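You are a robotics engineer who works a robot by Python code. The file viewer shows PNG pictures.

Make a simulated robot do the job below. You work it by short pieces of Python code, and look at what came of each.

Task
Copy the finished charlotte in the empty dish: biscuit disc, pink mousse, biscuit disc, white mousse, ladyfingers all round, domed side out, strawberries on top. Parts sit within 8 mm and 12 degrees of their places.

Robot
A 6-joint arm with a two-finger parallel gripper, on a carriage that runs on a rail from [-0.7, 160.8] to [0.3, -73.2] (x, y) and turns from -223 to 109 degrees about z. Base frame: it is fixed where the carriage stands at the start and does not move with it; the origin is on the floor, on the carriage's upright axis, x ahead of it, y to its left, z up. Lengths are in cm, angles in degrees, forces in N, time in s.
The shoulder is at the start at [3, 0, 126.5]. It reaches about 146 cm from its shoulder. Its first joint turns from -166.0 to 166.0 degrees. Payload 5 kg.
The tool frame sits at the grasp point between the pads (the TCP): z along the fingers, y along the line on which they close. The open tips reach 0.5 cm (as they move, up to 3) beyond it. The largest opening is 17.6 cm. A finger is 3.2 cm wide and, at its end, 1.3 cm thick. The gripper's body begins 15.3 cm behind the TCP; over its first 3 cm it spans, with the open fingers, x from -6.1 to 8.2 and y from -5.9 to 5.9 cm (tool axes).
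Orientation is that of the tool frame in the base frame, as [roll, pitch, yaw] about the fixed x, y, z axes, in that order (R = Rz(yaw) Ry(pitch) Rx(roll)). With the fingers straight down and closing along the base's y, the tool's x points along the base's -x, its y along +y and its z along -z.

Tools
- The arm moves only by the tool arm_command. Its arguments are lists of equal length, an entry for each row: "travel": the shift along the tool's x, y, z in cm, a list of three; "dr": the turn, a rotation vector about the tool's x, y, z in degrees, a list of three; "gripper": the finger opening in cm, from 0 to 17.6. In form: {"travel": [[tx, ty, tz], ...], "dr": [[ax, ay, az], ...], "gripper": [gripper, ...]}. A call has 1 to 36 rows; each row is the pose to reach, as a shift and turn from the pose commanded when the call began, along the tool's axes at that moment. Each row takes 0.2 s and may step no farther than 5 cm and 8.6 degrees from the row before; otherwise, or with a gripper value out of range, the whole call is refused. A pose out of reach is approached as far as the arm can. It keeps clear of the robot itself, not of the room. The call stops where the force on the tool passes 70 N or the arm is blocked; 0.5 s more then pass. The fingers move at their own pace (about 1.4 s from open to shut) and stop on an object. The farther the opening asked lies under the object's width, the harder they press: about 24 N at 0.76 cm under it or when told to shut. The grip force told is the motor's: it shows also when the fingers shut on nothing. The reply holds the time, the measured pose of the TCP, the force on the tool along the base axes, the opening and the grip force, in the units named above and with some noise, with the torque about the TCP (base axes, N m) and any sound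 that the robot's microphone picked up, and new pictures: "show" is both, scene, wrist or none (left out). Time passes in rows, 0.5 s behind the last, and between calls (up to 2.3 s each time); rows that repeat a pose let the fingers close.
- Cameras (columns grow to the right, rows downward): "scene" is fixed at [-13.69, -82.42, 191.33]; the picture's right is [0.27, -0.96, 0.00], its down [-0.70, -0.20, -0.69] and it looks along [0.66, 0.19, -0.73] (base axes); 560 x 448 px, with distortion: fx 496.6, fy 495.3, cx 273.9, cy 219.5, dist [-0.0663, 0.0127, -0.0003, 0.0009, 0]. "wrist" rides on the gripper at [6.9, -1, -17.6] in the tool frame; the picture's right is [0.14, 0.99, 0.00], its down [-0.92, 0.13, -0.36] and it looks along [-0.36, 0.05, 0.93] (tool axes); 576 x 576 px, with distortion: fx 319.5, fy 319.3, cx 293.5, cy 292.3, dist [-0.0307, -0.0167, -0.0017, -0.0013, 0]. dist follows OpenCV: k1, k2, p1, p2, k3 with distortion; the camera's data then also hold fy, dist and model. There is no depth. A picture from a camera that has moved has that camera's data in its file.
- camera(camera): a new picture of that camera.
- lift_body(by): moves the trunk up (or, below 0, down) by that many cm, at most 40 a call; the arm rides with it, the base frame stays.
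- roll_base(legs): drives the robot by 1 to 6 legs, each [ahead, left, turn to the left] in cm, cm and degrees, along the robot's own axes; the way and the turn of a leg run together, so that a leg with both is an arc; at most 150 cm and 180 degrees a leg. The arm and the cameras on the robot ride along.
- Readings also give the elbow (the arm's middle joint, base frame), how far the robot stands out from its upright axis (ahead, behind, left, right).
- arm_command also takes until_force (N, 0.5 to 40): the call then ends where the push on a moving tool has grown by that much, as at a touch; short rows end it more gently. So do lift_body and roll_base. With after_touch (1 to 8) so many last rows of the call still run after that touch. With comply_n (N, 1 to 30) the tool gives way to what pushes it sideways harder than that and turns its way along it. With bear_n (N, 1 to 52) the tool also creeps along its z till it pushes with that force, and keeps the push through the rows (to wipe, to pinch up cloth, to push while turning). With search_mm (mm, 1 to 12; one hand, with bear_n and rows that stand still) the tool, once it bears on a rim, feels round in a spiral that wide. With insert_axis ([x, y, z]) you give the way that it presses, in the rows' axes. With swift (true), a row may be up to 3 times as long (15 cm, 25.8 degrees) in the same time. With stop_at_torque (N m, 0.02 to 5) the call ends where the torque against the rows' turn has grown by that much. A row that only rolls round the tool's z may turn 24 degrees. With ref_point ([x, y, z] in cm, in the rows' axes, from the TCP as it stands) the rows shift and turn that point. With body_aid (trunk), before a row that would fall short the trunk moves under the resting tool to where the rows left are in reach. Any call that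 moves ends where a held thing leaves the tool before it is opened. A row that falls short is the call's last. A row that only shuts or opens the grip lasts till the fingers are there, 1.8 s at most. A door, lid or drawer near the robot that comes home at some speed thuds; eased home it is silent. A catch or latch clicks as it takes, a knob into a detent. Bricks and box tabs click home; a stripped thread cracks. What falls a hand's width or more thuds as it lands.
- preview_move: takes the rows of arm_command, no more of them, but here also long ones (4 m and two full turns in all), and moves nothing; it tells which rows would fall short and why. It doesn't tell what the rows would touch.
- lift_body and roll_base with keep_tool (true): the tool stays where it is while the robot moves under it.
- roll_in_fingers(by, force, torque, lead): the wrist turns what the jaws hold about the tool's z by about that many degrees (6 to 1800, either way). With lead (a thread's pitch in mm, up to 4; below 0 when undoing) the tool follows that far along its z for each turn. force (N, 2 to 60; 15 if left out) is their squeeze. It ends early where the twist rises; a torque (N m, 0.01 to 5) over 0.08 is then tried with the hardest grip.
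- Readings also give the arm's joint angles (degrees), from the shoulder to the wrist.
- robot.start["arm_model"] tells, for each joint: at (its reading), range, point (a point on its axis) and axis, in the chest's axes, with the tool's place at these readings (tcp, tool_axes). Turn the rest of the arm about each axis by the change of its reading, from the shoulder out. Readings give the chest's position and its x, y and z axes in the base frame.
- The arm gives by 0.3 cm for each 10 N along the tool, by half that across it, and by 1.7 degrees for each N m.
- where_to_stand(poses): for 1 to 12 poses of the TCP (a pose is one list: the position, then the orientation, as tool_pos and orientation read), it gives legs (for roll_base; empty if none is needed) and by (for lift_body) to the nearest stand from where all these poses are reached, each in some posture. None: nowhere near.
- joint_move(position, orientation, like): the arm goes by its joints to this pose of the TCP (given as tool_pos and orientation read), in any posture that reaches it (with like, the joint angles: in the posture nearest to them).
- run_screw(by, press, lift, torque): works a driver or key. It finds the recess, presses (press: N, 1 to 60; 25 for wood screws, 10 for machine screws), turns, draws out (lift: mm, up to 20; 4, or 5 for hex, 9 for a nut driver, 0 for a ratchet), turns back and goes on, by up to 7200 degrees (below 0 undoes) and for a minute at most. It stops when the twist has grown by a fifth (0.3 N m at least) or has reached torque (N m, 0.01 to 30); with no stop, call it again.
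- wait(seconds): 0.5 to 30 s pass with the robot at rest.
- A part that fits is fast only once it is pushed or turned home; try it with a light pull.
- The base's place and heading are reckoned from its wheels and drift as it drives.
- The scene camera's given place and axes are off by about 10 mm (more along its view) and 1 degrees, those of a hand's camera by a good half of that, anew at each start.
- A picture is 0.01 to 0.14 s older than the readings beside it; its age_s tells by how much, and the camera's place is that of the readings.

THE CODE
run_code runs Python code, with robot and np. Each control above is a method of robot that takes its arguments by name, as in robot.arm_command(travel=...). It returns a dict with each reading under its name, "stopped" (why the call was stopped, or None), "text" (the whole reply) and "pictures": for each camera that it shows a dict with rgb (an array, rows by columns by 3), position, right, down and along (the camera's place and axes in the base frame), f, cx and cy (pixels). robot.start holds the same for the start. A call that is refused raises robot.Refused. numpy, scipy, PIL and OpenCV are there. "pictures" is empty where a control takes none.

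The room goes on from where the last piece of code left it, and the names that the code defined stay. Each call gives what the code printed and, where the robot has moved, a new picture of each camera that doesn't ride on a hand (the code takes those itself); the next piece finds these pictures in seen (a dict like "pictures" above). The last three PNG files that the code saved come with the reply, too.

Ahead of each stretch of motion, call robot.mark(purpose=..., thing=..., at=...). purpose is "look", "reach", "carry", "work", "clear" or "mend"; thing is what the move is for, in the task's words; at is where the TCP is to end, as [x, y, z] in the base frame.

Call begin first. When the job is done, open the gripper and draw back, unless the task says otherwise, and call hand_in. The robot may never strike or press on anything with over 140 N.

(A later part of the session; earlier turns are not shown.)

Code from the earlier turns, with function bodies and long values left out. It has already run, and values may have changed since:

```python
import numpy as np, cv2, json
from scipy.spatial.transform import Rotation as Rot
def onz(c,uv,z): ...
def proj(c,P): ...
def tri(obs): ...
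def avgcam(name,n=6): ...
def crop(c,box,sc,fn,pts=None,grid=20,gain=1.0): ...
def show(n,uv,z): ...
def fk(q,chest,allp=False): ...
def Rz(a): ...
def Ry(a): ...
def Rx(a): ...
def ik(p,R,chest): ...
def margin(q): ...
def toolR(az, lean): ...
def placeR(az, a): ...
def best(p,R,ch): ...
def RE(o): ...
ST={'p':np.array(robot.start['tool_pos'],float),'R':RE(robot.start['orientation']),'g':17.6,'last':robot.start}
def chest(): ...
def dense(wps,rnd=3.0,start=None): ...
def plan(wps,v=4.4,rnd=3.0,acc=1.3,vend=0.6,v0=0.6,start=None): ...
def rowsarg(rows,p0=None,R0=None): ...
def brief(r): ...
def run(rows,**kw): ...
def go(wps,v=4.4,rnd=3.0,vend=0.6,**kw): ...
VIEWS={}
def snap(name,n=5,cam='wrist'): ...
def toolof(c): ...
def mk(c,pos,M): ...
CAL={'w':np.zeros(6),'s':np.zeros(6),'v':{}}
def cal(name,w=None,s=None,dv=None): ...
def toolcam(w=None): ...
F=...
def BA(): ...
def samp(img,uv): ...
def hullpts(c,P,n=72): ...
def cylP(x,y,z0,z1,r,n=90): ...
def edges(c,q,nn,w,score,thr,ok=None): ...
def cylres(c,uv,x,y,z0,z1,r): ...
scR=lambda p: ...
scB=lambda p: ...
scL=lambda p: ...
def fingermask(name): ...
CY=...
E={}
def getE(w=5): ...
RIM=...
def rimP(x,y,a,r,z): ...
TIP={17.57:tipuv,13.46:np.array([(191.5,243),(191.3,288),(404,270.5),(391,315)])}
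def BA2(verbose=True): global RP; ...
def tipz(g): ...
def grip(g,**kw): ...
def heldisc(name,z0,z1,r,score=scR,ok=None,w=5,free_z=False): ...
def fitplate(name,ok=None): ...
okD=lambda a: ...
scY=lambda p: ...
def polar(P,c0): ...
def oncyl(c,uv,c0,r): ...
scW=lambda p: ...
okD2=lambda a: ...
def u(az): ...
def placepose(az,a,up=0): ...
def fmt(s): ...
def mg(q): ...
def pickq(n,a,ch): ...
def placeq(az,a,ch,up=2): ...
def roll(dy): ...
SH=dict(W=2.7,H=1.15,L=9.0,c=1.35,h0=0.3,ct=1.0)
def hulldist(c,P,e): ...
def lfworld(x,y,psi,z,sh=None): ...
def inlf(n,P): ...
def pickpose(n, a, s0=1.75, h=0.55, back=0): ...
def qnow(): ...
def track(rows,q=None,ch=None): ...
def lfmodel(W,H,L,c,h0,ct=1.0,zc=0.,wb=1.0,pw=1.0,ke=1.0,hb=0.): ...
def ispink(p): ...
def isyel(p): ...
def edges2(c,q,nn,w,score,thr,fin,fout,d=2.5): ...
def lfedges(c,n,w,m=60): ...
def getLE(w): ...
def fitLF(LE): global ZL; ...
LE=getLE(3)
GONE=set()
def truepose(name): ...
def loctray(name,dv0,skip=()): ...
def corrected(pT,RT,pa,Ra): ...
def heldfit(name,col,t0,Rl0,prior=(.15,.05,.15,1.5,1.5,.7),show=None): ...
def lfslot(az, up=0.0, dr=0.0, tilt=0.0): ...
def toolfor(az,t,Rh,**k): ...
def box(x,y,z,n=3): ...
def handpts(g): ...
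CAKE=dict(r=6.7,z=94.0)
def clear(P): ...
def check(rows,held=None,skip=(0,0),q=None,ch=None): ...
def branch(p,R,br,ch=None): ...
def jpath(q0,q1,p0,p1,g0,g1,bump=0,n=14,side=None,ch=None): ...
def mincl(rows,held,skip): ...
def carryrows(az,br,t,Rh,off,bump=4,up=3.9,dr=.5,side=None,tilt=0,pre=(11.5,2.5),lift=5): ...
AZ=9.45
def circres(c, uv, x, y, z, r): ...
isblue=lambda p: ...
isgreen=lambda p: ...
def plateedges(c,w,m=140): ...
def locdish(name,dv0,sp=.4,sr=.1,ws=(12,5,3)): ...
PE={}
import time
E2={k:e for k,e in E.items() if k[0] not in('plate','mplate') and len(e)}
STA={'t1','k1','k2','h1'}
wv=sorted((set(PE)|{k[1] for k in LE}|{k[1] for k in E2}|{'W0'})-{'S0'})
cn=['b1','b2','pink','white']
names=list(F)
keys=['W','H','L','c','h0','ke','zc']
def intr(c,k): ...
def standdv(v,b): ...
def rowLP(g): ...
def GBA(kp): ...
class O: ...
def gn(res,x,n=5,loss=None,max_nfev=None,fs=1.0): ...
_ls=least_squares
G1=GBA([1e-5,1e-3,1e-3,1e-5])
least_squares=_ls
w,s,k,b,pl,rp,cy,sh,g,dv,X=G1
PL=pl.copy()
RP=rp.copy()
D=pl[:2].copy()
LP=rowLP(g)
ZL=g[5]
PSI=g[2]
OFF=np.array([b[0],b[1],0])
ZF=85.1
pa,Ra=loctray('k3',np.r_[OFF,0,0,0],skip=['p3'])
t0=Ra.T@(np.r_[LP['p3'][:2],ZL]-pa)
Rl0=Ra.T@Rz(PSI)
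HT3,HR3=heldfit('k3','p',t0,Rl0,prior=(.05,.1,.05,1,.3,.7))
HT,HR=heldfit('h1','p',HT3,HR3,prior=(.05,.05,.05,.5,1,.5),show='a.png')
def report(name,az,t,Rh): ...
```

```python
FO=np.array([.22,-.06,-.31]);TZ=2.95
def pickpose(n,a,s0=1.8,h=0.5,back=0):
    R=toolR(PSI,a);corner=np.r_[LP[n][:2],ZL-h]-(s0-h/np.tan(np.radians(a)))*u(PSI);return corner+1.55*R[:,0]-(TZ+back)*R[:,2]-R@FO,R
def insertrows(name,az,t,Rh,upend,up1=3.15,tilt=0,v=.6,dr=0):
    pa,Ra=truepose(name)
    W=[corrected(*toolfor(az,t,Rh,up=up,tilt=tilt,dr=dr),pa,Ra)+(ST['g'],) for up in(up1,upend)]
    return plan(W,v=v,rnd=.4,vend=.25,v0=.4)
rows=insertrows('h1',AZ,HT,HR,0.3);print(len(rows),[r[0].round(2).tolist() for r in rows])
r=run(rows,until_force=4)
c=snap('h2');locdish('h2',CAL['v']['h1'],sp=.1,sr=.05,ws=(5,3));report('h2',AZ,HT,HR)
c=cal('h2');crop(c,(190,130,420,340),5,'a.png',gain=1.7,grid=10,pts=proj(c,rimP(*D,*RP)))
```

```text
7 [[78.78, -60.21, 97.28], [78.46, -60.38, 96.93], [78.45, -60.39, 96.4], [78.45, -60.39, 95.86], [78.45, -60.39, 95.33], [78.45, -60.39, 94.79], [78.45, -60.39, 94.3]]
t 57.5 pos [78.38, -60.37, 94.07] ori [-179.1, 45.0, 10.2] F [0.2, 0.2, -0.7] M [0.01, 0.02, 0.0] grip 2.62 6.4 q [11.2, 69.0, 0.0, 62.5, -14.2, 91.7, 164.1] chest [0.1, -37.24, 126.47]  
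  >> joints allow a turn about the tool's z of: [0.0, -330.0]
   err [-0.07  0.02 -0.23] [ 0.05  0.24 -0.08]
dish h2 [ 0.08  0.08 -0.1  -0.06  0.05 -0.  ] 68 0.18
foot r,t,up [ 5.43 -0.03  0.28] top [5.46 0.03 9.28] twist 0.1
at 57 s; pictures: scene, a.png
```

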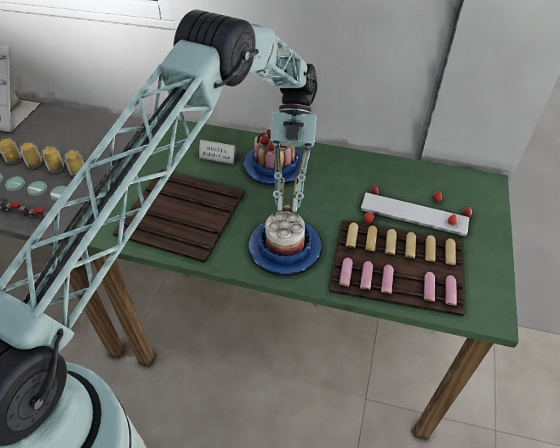

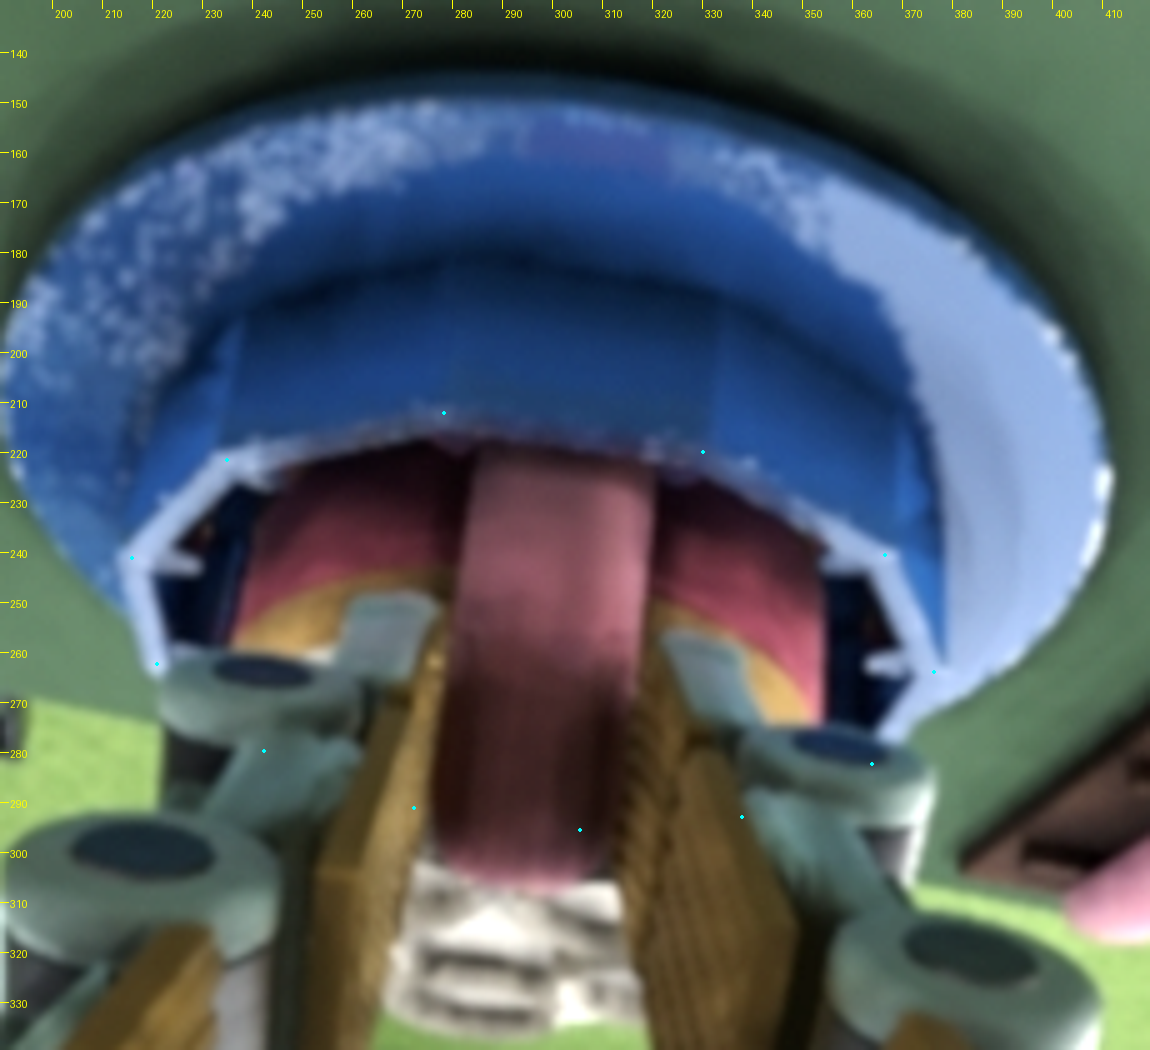

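```python
def returnrows(n,a,brfrom,bump=3,side=None,back=.7,out=(1.5,5.5)):
    R0=ST['R'];o=-R0[:,2].copy();o[2]=0;o/=np.linalg.norm(o);p0=ST['p']+out[0]*o+[0,0,out[1]]
    p2,R2=pickpose(n,a,back=back);p2=p2-OFF;p1=p2-2.5*R2[:,2]+[0,0,4]
    W=[(p0,R0,3.9)]+jpath(branch(p0,R0,brfrom),branch(p1,R2,'A'),p0,p1,3.9,3.9,bump,side=side);W[-1]=(p1,R2,3.9);W.append((p2,R2,3.9))
    return plan(W,rnd=2.5,vend=.3)
def release(thing,g=3.6):
    robot.mark(purpose='clear',thing=thing,at=ST['p'].tolist());return grip(g)
def standfit(name,az,col,show=None):
    # where the standing ladyfinger's top is, from its outline
    c=cal(name);M=lfmodel(**SH)
    def P(x):
        o,Rl=lfslot(az,up=x[2],dr=x[0]);Rl2=Rot.from_rotvec(np.radians(x[3])*u(az)).as_matrix()@Rl;return M@Rl2.T+o+x[1]*u(az+90)
    if show: crop(c,(200,170,400,340),5,show,gain=1.7,grid=10,pts=hullpts(c,P(np.zeros(4)),50)[0])
r=release('pink ladyfinger')
c=snap('h3');locdish('h3',CAL['v']['h2'],sp=.1,sr=.05,ws=(4,3));standfit('h3',AZ,'p','a.png')
rows=returnrows('p2',45,'A');Q=check(rows,None,skip=(3,4));print(robot.preview_move(**rowsarg(rows))['text'])
```

```text
t 58.0 pos [78.38, -60.38, 94.08] ori [-179.1, 45.0, 10.2] F [0.9, 0.2, -0.1] M [0.01, 0.01, 0.0] grip 3.58 0.1 q [11.2, 69.0, 0.0, 62.5, -14.2, 91.7, 164.1] chest [0.09, -37.24, 126.47]  
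  >> mean force: [0.05, 0.14, 0.0]
  >> joints allow a turn about the tool's z of: [0.0, -330.0]
   err [-0.07  0.01 -0.22] [ 0.05  0.24 -0.08]
dish h3 [ 0.08  0.08 -0.11 -0.05  0.03 -0.  ] 67 0.15
rows 29 margin 8.0 dqmax [1. 1. 1. 0. 2. 8.] end [ 30.  77.  50. -22.  93. -25.] {'cake': (2.9, 3), 'tray': (5.0, 24)}
every row is in reach
at 58 s; pictures: scene, a.png
```

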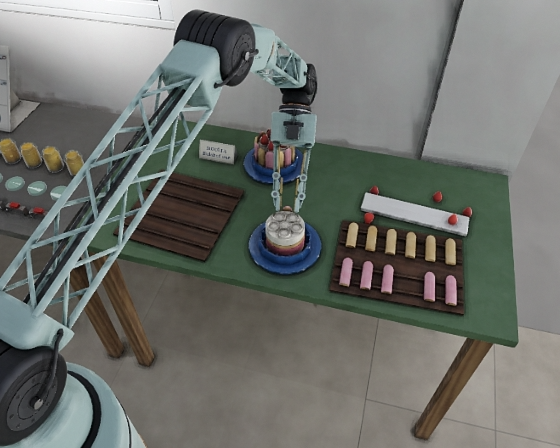

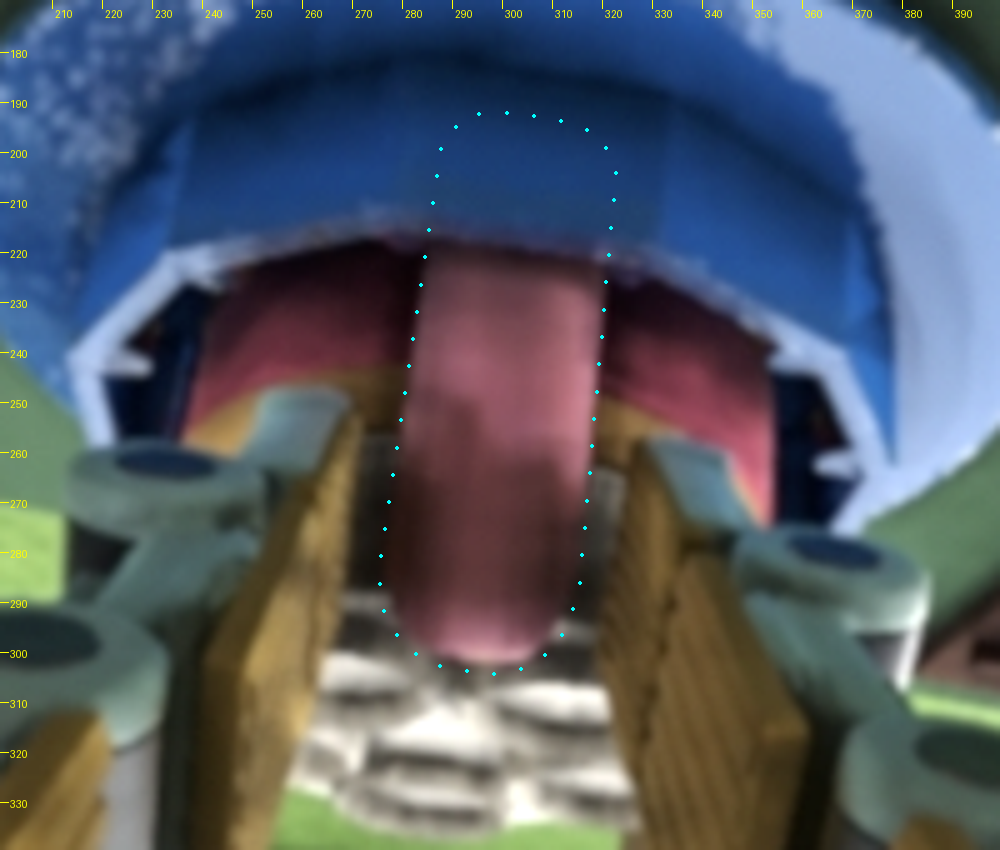

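```python
ZF=85.02
def approach(n,a,rows):
    robot.mark(purpose='reach',thing=('pink' if n[0]=='p' else 'yellow')+' ladyfinger',at=(pickpose(n,a)[0]-OFF).tolist())
    r=run(rows);assert not r['stopped']
    c=snap('k');pa,Ra=loctray('k',np.r_[OFF,0,0,0]);pT,RT=pickpose(n,a,back=.7);print('off',(pa-pT).round(2),Rot.from_matrix(Ra@RT.T).as_rotvec(degrees=True).round(2));return pa,Ra
def pinch(n,a,pa,Ra,g=2.15):
    p,R=corrected(*pickpose(n,a),pa,Ra);rows=plan([(p,R,3.4)],v=.5,vend=.25,v0=.4)+[(p,R,g)]
    r=run(rows);assert not r['stopped']
    c=snap('k');pa,Ra=loctray('k',CAL['v']['k'],skip=[n]);pT,RT=pickpose(n,a);print('off',(pa-pT).round(2),Rot.from_matrix(Ra@RT.T).as_rotvec(degrees=True).round(2))
    t0=Ra.T@(np.r_[LP[n][:2],ZL]-pa);GONE.add(n)
    return heldfit('k',n[0],t0,Ra.T@Rz(PSI),prior=(.08,.15,.05,1,.3,.7),show='k.png')
pa,Ra=approach('p2',45,rows)
HT,HR=pinch('p2',45,pa,Ra);print(HT)
AZ=189.45
for bump,side in((4,None),(4,(-4,0,0))):
    rows=carryrows(AZ,'B',HT,HR,OFF,bump=bump,side=side,dr=.4,pre=(10,2.5));Q=check(rows,(HT,HR),skip=(3,5));print(Q.round().astype(int).tolist())
    print(robot.preview_move(**rowsarg(rows))['text'])
```

```text
t 64.2 pos [70.27, -90.3, 88.24] ori [179.9, -45.7, -177.5] F [0.4, 0.9, -0.5] M [-0.04, 0.04, -0.01] grip 3.84 0.0 q [29.8, 77.4, 0.0, 49.4, -22.4, 93.7, -25.4] chest [0.09, -37.24, 126.47]  
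  >> joints allow a turn about the tool's z of: [190.0, -140.0]
   err [-0.05 -0.07 -0.14] [ 0.04  0.7  -0.13]
loc [-0.07  0.06 -0.01 -0.05  0.08 -0.01] n 254 res 0.13
off [-0.09  0.11 -0.23] [ 0.05  0.65 -0.18]
t 65.5 pos [69.92, -90.28, 88.05] ori [-179.7, -44.5, -177.9] F [0.2, 0.1, -0.8] M [-0.02, -0.02, 0.03] grip 2.59 8.9 q [30.0, 76.4, 0.0, 51.7, -22.3, 91.3, -24.8] chest [0.09, -37.24, 126.47]  
  >> joints allow a turn about the tool's z of: [190.0, -140.0]
   err [-0.    0.07 -0.07] [-0.14  0.14 -0.42]
loc [-0.04  0.01 -0.03 -0.06  0.01  0.  ] n 239 res 0.12
off [0.05 0.01 0.1 ] [-0.29 -0.43 -0.14]
held [-0.04  0.02 -0.01 -0.2  -0.13  0.05] 52 0.09
[-1.89547564 -0.0380133   1.52388687]
rows 19 margin 2.4 dqmax [ 2.  6. 12.  4. 11.  4.] end [ 39.  46. 143. -43. -52.  -9.] {'cake': (3.6, 13)}
[[30, 76, 52, -22, 92, -25], [30, 74, 53, -22, 92, -26], [29, 68, 63, -24, 85, -25], [27, 61, 74, -26, 74, -23], [26, 56, 84, -28, 63, -21], [26, 51, 93, -29, 53, -20], [26, 46, 101, -31, 43, -18], [26, 42, 108, -33, 33, -17], [27, 38, 115, -35, 23, -15], [28, 36, 121, -37, 13, -14], [30, 34, 126, -37, 3, -14], [32, 33, 131, -41, -8, -9], [34, 33, 135, -43, -18, -8], [36, 34, 139, -45, -28, -7], [39, 36, 142, -46, -37, -5], [41, 38, 145, -48, -46, -4], [40, 43, 144, -45, -50, -7], [40, 45, 144, -44, -51, -8], [39, 46, 143, -43, -52, -9]]
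every row is in reach
rows 19 margin 2.2 dqmax [ 2.  7. 13.  7. 12.  6.] end [ 39.  46. 143. -43. -52.  -9.] {'cake': (5.0, 13)}
[[30, 76, 52, -22, 92, -25], [30, 74, 53, -22, 92, -26], [29, 68, 64, -24, 85, -25], [28, 60, 77, -26, 73, -23], [27, 54, 88, -28, 62, -21], [27, 49, 97, -30, 51, -19], [27, 44, 105, -32, 41, -18], [27, 40, 113, -33, 31, -16], [28, 37, 119, -35, 21, -15], [30, 34, 125, -37, 11, -13], [32, 33, 129, -35, 1, -16], [33, 32, 134, -42, -9, -9], [35, 32, 137, -43, -18, -8], [38, 33, 140, -45, -28, -7], [39, 35, 143, -46, -37, -5], [41, 38, 145, -48, -46, -4], [40, 43, 144, -45, -50, -7], [40, 45, 144, -44, -51, -8], [39, 46, 143, -43, -52, -9]]
every row is in reach
at 66 s; pictures: scene, k.png
```

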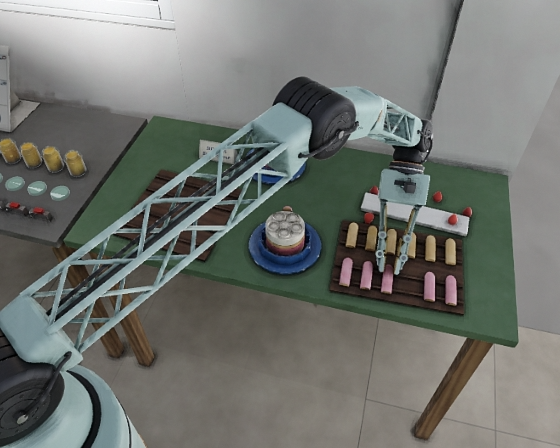

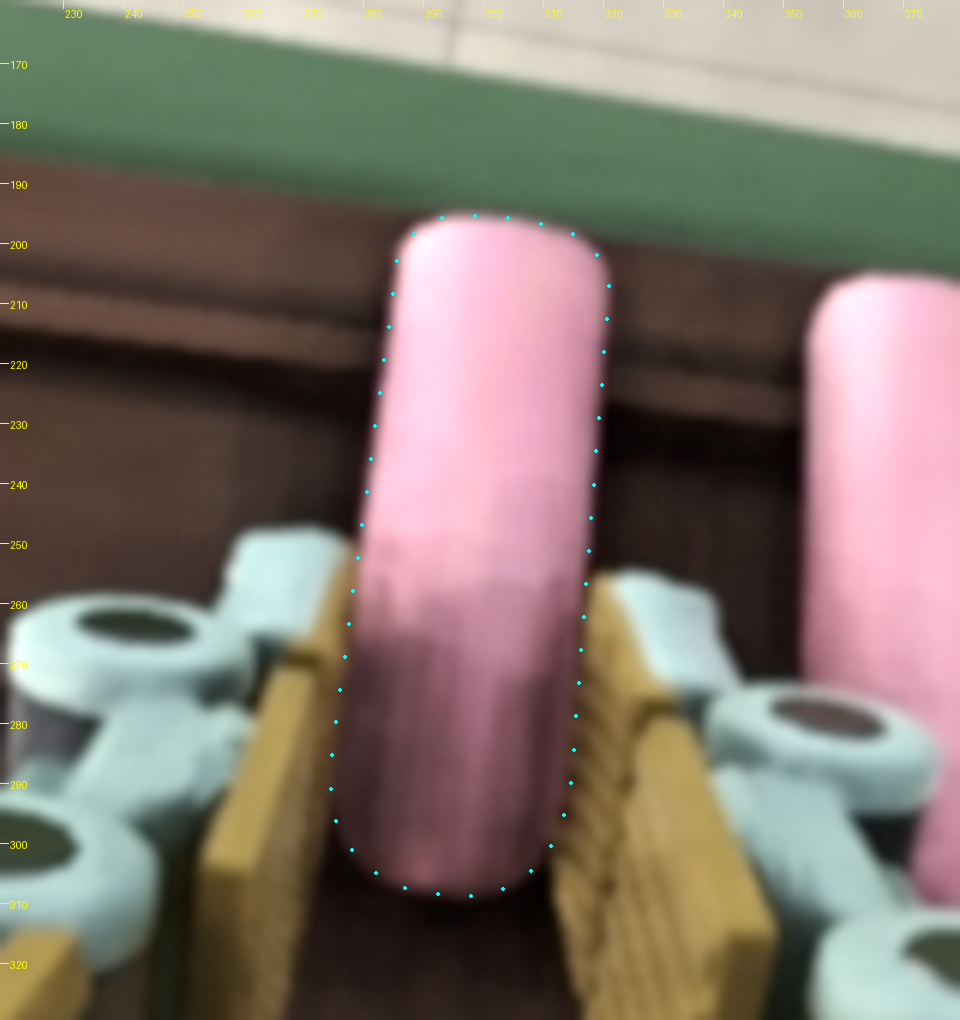

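```python
def carryrows(az,br,t,Rh,off,bump=4,up=3.7,dr=.4,side=None,tilt=0,pre=(11,2.5),lift=5,v=4.4):
    p0=ST['p']+[0,0,lift];R0=ST['R'];g=ST['g']
    p1,R1=toolfor(az,t,Rh,up=pre[0],dr=pre[1],tilt=tilt);p2,R2=toolfor(az,t,Rh,up=up,dr=dr,tilt=tilt);p1=p1-off;p2=p2-off
    W=[(p0,R0,g)]+jpath(branch(p0,R0,'A'),branch(p1,R1,br),p0,p1,g,g,bump,side=side)
    W[-1]=(p1,R1,g);W.append((p2,R2,g))
    return plan(W,rnd=2.5,vend=.3,v=v)
def hover(az,col,rows,t,Rh):
    robot.mark(purpose='carry',thing=('pink' if col=='p' else 'yellow')+' ladyfinger',at=(toolfor(az,t,Rh,up=.3 if col=='p' else 2)[0]-OFF).tolist())
    r=run(rows);assert not r['stopped']
    c=snap('h');e=locdish('h',np.r_[OFF,0,0,0],sp=.15,sr=.05,ws=(6,3))
    t2,R2=heldfit('h',col,t,Rh,prior=(.05,.05,.05,.5,1,.5));report('h',az,t2,R2)
    c=cal('h');pa,Ra=truepose('h')
    crop(c,(185,110,425,330),5,'a.png',gain=1.6,grid=10,pts=np.r_[e,proj(c,rimP(*D,*RP)),hullpts(c,(lfmodel(**SH)@R2.T+t2)@Ra.T+pa,40)[0]]);return t2,R2
rows=carryrows(AZ,'B',HT,HR,OFF,pre=(10,2.5),v=3.6);Q=check(rows,(HT,HR),skip=(3,5));print(robot.preview_move(**rowsarg(rows))['text'])
HT,HR=hover(AZ,'p',rows,HT,HR)
S=snap('S',6,'scene');crop(S,(230,170,340,300),8,'b.png',gain=1.3)
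```

```text
rows 22 margin 2.3 dqmax [ 2.  5. 10.  7.  9.  7.] end [ 39.  46. 143. -43. -52.  -9.] {'cake': (2.9, 16)}
every row is in reach
t 70.3 pos [62.54, -62.9, 97.45] ori [179.5, 45.1, -171.2] F [-0.6, -0.2, 0.5] M [0.01, -0.07, 0.01] grip 2.59 11.6 q [39.4, 46.3, 0.0, 143.2, -42.9, -51.7, -8.6] chest [0.11, -37.24, 126.47]  
  >> joints allow a turn about the tool's z of: [180.0, -160.0]
   err [0.01 0.13 0.  ] [ 0.13  0.21 -0.18]
dish h [-0.21  0.02 -0.03 -0.07  0.01  0.  ] 91 0.19
held [ 0.01  0.02 -0.05 -0.1   0.65  0.18] 53 0.18
foot r,t,up [ 5.92 -0.14  3.73] top [ 5.78 -0.16 12.72] twist -0.3
at 70 s; pictures: scene, a.png, b.png
```

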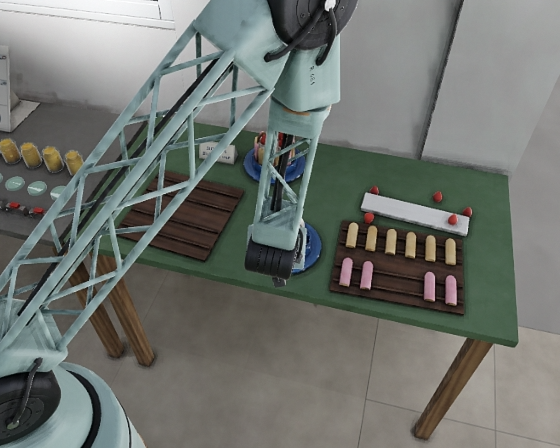

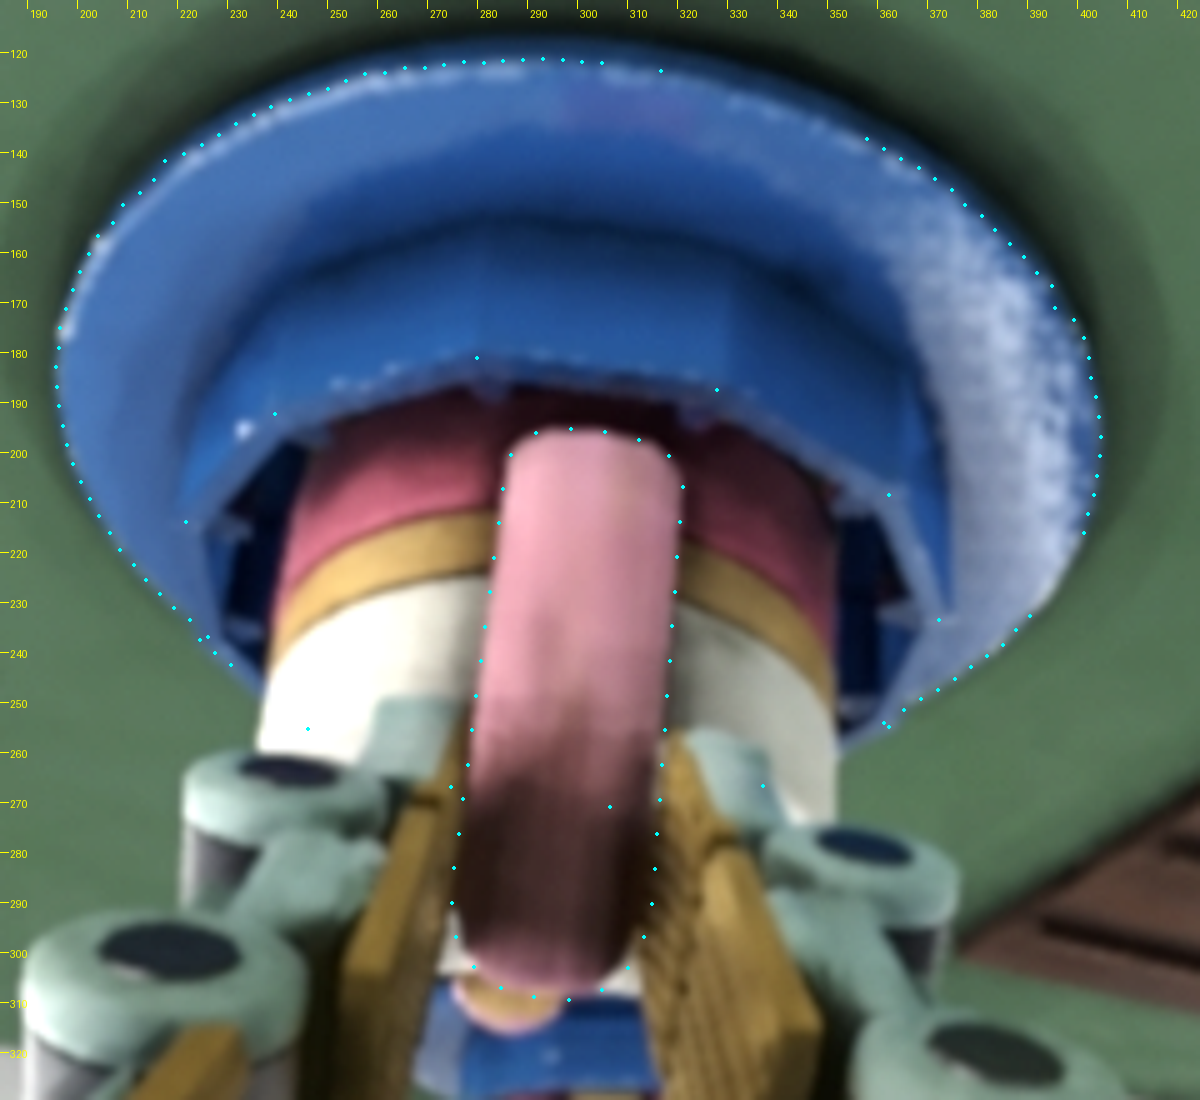

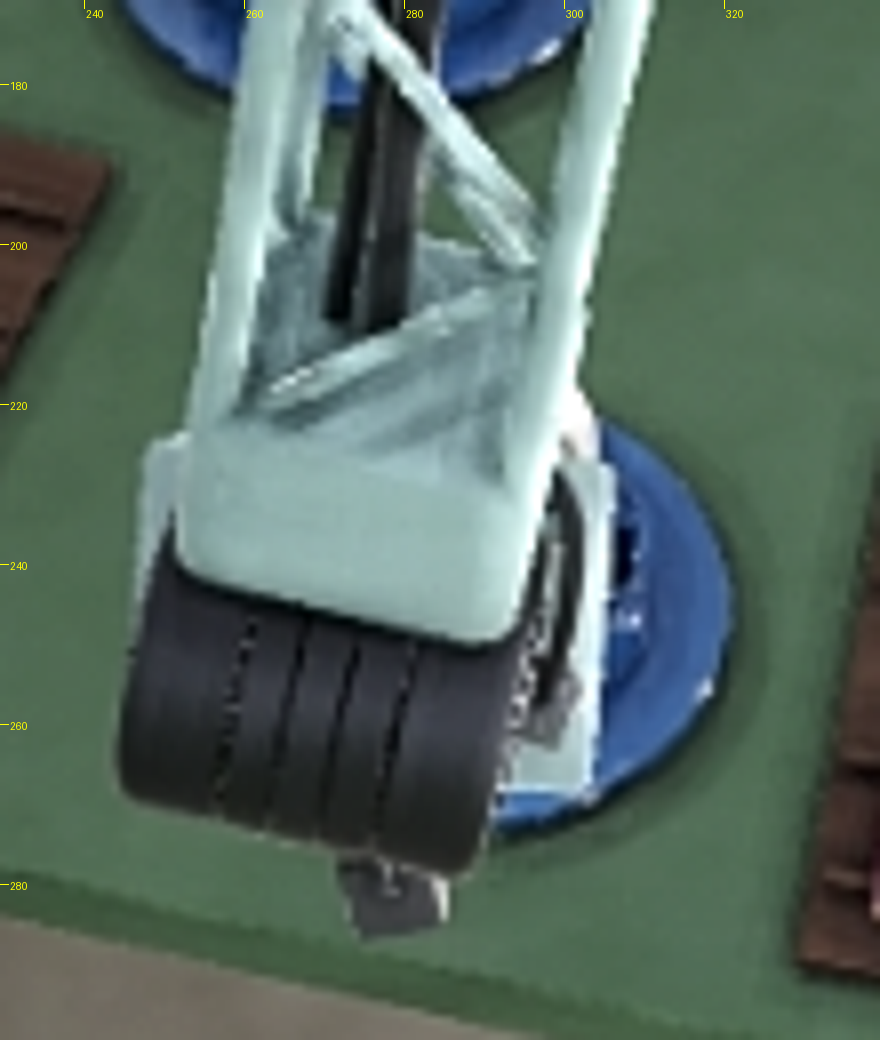

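```python
def insert(az,col,t,Rh,upend=.3,**k):
    rows=insertrows('h',az,t,Rh,upend,**k);r=run(rows,until_force=4)
    c=snap('h2');locdish('h2',CAL['v']['h'],sp=.1,sr=.05,ws=(5,3));f,tp=report('h2',az,t,Rh)
    c=cal('h2');pa,Ra=truepose('h2')
    crop(c,(200,150,400,340),5,'a.png',gain=1.7,grid=10,pts=np.r_[proj(c,rimP(*D,*RP)),hullpts(c,(lfmodel(**SH)@Rh.T+t)@Ra.T+pa,40)[0]]);return r,f
def letgo(az,col,g=3.6):
    r=release(('pink' if col=='p' else 'yellow')+' ladyfinger',g)
    c=snap('h3');locdish('h3',CAL['v']['h2'],sp=.1,sr=.05,ws=(4,3));standfit('h3',az,col,'b.png')
r,f=insert(AZ,'p',HT,HR)
if not r['stopped'] and abs(f[0]-5.42)<.3 and abs(f[1])<.25: letgo(AZ,'p')
```

```text
t 72.2 pos [62.88, -62.98, 93.95] ori [179.5, 46.2, -170.9] F [0.2, 0.7, 0.1] M [0.01, -0.04, 0.0] grip 2.59 11.6 q [39.8, 51.0, 0.0, 142.1, -42.0, -55.4, -11.5] chest [0.08, -37.23, 126.47]  
  >> joints allow a turn about the tool's z of: [180.0, -160.0]
   err [-0.04  0.16 -0.03] [ 0.02 -0.01 -0.19]
dish h2 [-0.17 -0.04 -0.06 -0.11  0.04 -0.  ] 60 0.17
foot r,t,up [5.38 0.12 0.25] top [5.41 0.11 9.25] twist 0.0
t 73.0 pos [62.89, -62.99, 93.91] ori [179.5, 46.2, -170.9] F [-0.7, -0.3, -1.3] M [0.03, 0.0, 0.01] grip 3.63 0.1 q [39.8, 51.0, 0.0, 142.1, -41.9, -55.4, -11.5] chest [0.09, -37.24, 126.47]  
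  >> mean force: [0.11, 0.06, 0.07]
  >> joints allow a turn about the tool's z of: [180.0, -160.0]
   err [-0.03  0.15 -0.07] [ 0.02 -0.01 -0.19]
dish h3 [-0.19 -0.05 -0.04 -0.13  0.09 -0.  ] 62 0.14
at 73 s; pictures: scene, a.png, b.png
```

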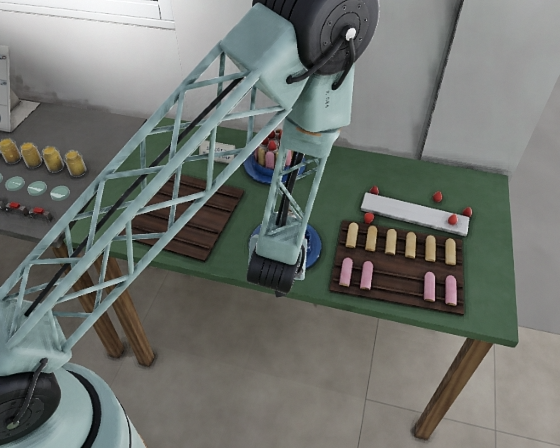

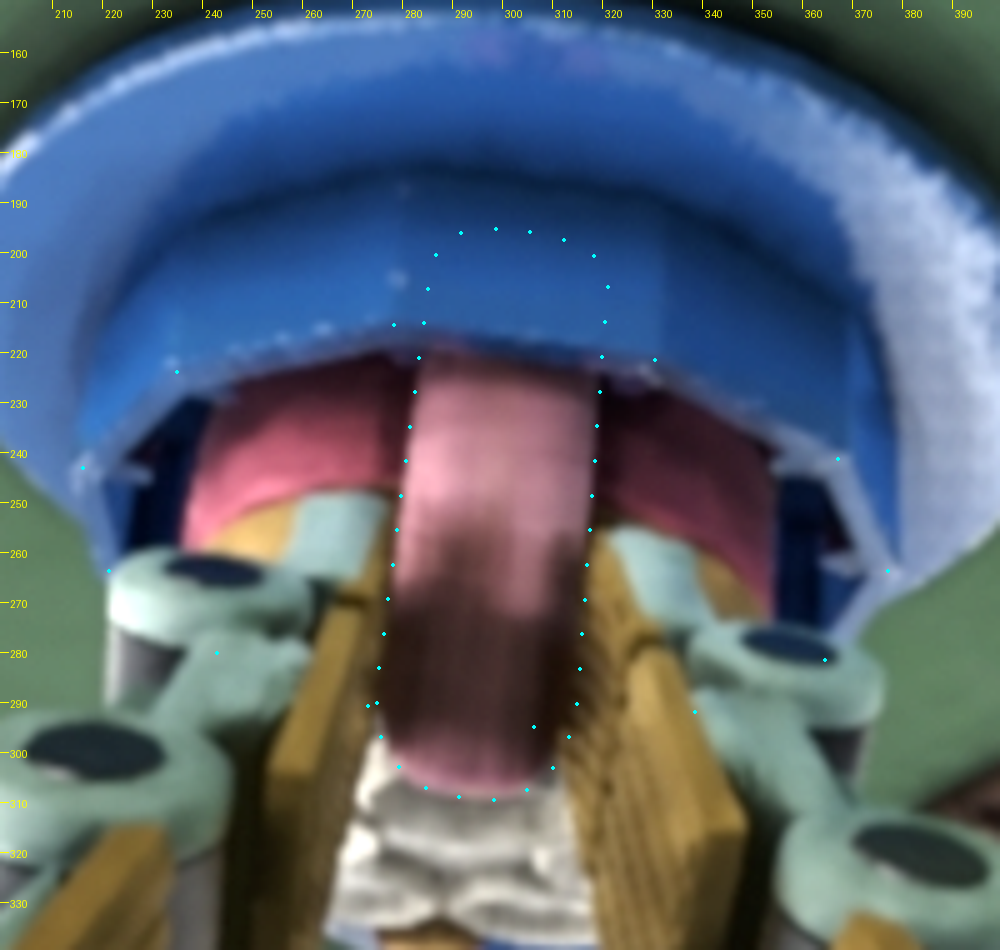

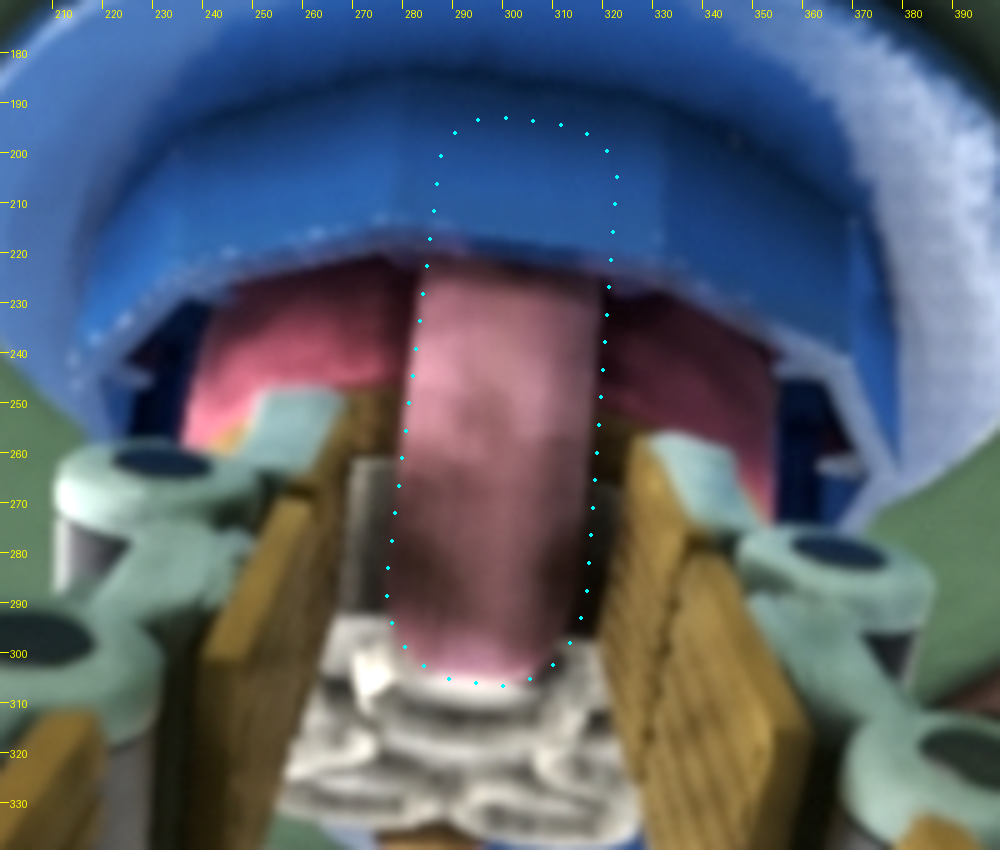

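```python
def sync(r):
    ST['last']=r;ST['p']=np.array(r['tool_pos'],float);ST['R']=RE(r['orientation'])
p=ST['p'];robot.mark(purpose='clear',thing='pink ladyfinger',at=[p[0],p[1],p[2]+9.5])
r=robot.lift_body(by=9.5);brief(r);sync(r)
p=ST['p'];robot.mark(purpose='reach',thing='pink ladyfinger',at=[p[0],p[1]-35.3,p[2]])
r=roll(-35.3);sync(r)
S=snap('S',6,'scene');crop(S,(230,170,340,300),8,'b.png',gain=1.3)
c=snap('t2');crop(c,(0,0,576,576),2,'a.png',grid=50,gain=1.2)
ch=chest()
for a in(42,45,50):
    print(a,[(n,int(mg(pickq(n,a,ch))) if pickq(n,a,ch) is not None else None) for n in sorted(LP) if n not in GONE])
for k in range(12):
    az=9.45+30*k;print(az,fmt(ik(*toolfor(az,HT,HR,up=3),ch)))
```

```text
t 74.8 pos [62.94, -63.14, 103.39] ori [179.4, 46.1, -171.0] F [-0.3, -0.3, 0.1] M [-0.02, -0.06, -0.04] grip 3.63 0.1 q [39.8, 51.2, 0.0, 142.1, -41.9, -55.4, -11.6] chest [0.17, -37.14, 135.94]  
t 77.3 pos [63.13, -98.06, 103.39] ori [179.4, 46.3, -170.9] F [-0.3, 0.1, 0.2] M [0.02, -0.01, 0.03] grip 3.63 0.0 q [39.9, 51.2, 0.0, 142.1, -42.0, -55.4, -11.6] chest [0.23, -72.21, 135.96]  
[0.12, -71.89, 0.3] [[1.0, 0.0028, -0.0001], [-0.0028, 1.0, 0.0001], [0.0001, -0.0001, 1.0]]
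42 [('p0', 45), ('p1', 45), ('p4', 40), ('p5', 38), ('y0', 27), ('y1', 26), ('y2', 25), ('y3', 23), ('y4', 18), ('y5', 11)]
45 [('p0', 41), ('p1', 40), ('p4', 36), ('p5', 34), ('y0', 22), ('y1', 21), ('y2', 19), ('y3', 17), ('y4', 12), ('y5', 1)]
50 [('p0', 34), ('p1', 33), ('p4', 29), ('p5', 26), ('y0', 13), ('y1', 12), ('y2', 9), ('y3', 6), ('y4', -8), ('y5', None)]
9.45 [-9, 74, 61, 0, 91, -180]m-7 | [-9, 74, 61, 180, -91, 0]m-15
39.45 [-19, 71, 68, -15, 85, 167]m5 | [-19, 71, 68, 165, -85, -13]m0
69.45 [-27, 66, 85, -31, 70, 160]m12 | [-27, 66, 85, 149, -70, -20]m15
99.45 [-34, 60, 105, -55, 53, 164]m8 | [-34, 60, 105, 125, -53, -16]m38
129.45 [-37, 57, 126, -97, 46, -174]m-2 | [-37, 57, 126, 83, -46, 6]m20
159.45 [-30, 60, 144, -142, 64, -159]m2 | [-30, 60, 144, 38, -64, 21]m2
189.45 [-8, 64, 152, 179, 82, 180]m-14 | [-8, 64, 152, -1, -82, 0]m-5
219.45 [13, 60, 143, 140, 62, 160]m3 | [13, 60, 143, -40, -62, -20]m3
249.45 [19, 58, 125, 94, 46, 177]m-4 | [19, 58, 125, -86, -46, -3]m21
279.45 [16, 61, 104, 53, 54, -162]m9 | [16, 61, 104, -127, -54, 18]m37
309.45 [9, 66, 84, 30, 71, -159]m13 | [9, 66, 84, -150, -71, 21]m14
339.45 [0, 71, 68, 14, 85, -167]m5 | [0, 71, 68, -166, -85, 13]m-1
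at 77 s; pictures: scene, b.png, a.png
```

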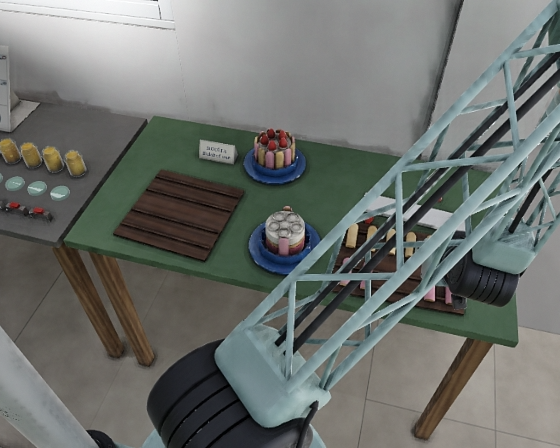

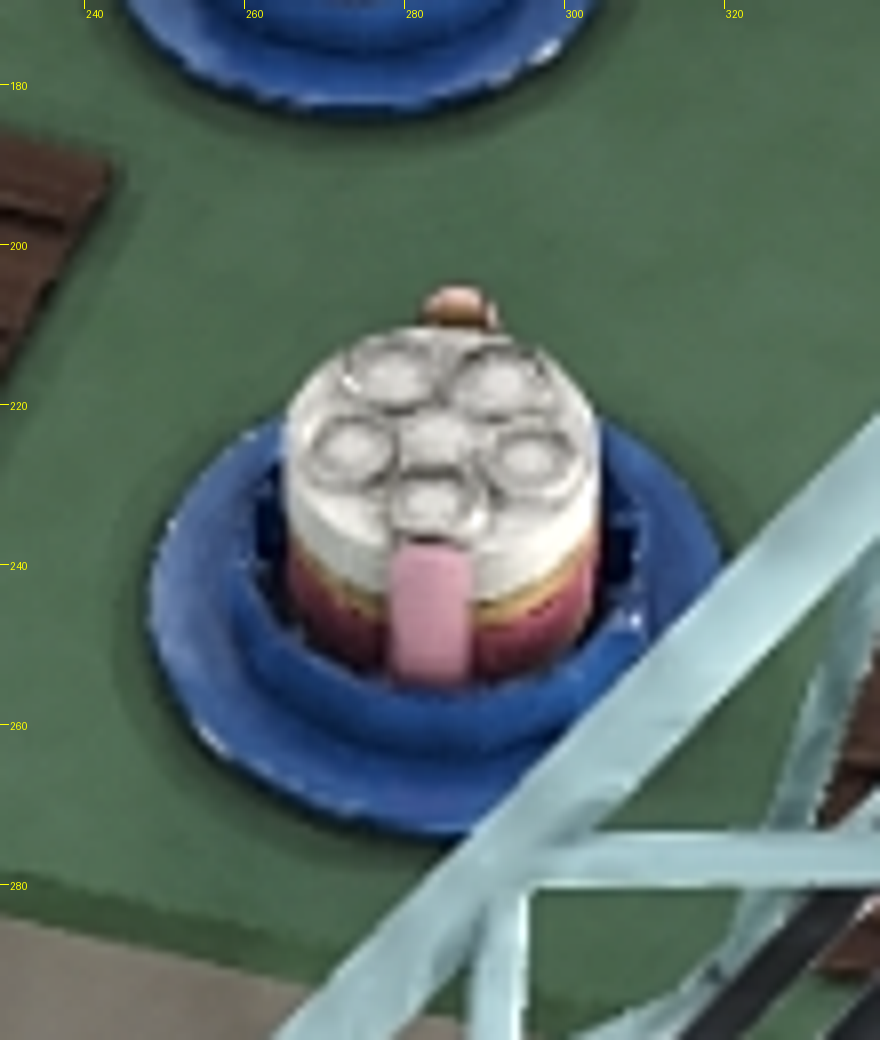

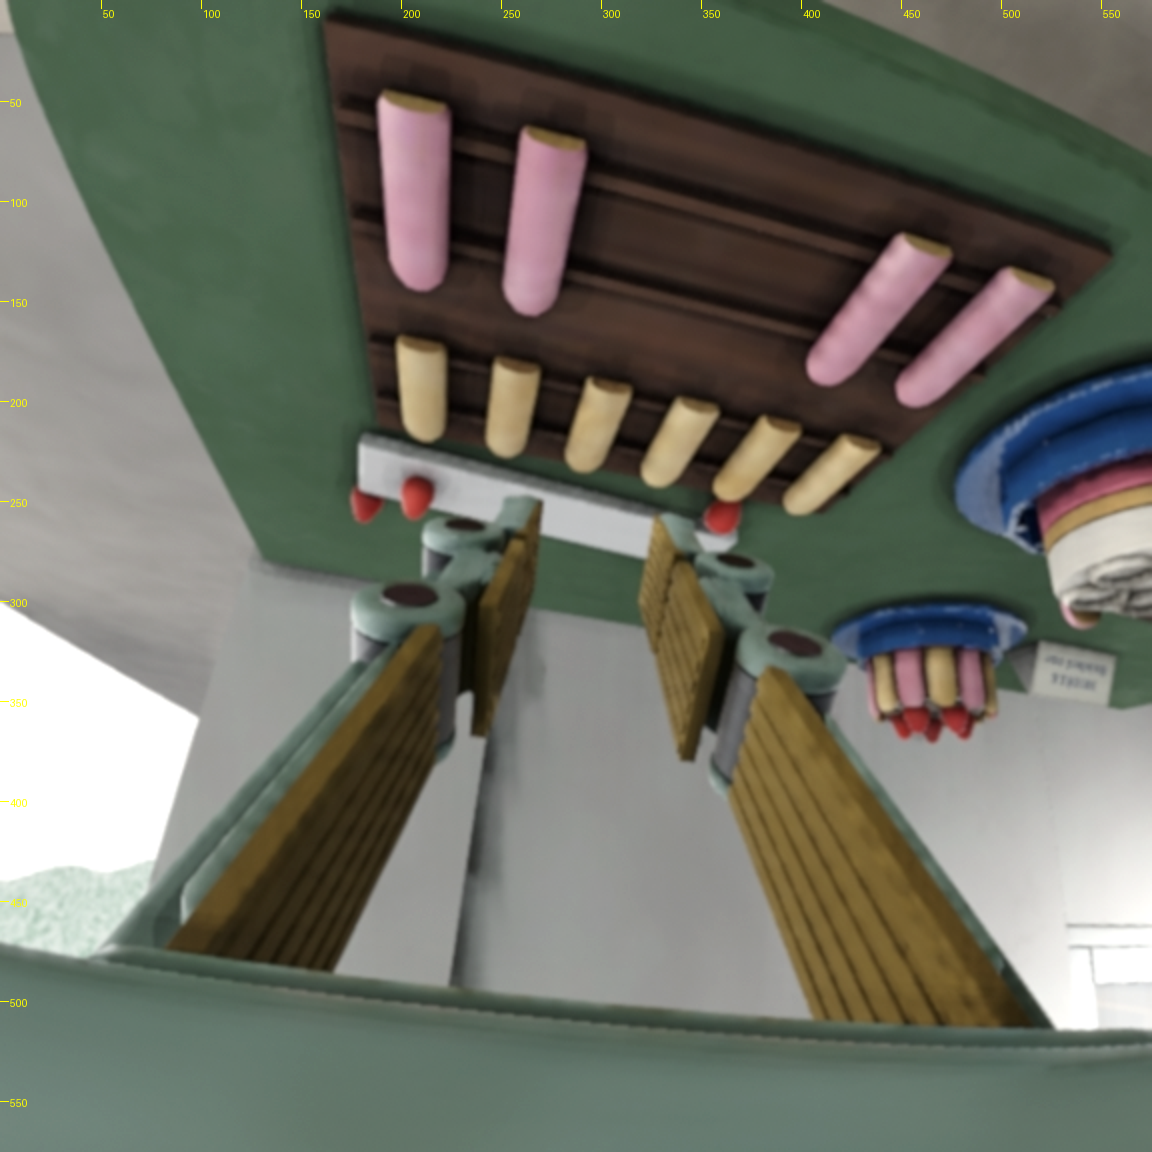

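```python
loctray('t2',np.r_[OFF,0,0,0])
crop(cal('t2'),(170,30,540,270),4,'c.png',gain=1.3,pts=np.concatenate([hullpts(cal('t2'),lfworld(*LP[n],ZL),30)[0] for n in LP if n not in GONE]))
p2,R2=pickpose('p4',45,back=.7);p2=p2-OFF;p1=p2-2.5*R2[:,2]+[0,0,4]
W=jpath(branch(ST['p'],ST['R'],'B'),branch(p1,R2,'A'),ST['p'],p1,3.6,3.9,2);W[-1]=(p1,R2,3.9);W.append((p2,R2,3.9))
rows=plan(W,rnd=2.5,vend=.3,v=3.8);Q=check(rows,None,skip=(0,4));print(robot.preview_move(**rowsarg(rows))['text'])
```

```text
loc [-0.05  0.07  0.07  0.03  0.03  0.05] n 399 res 0.15
rows 19 margin 5.5 dqmax [3. 5. 8. 4. 9. 2.] end [ 17.  76.  68. -14.  79. -11.] {'tray': (5.7, 14)}
every row is in reach
at 77 s; pictures: scene, c.png
```

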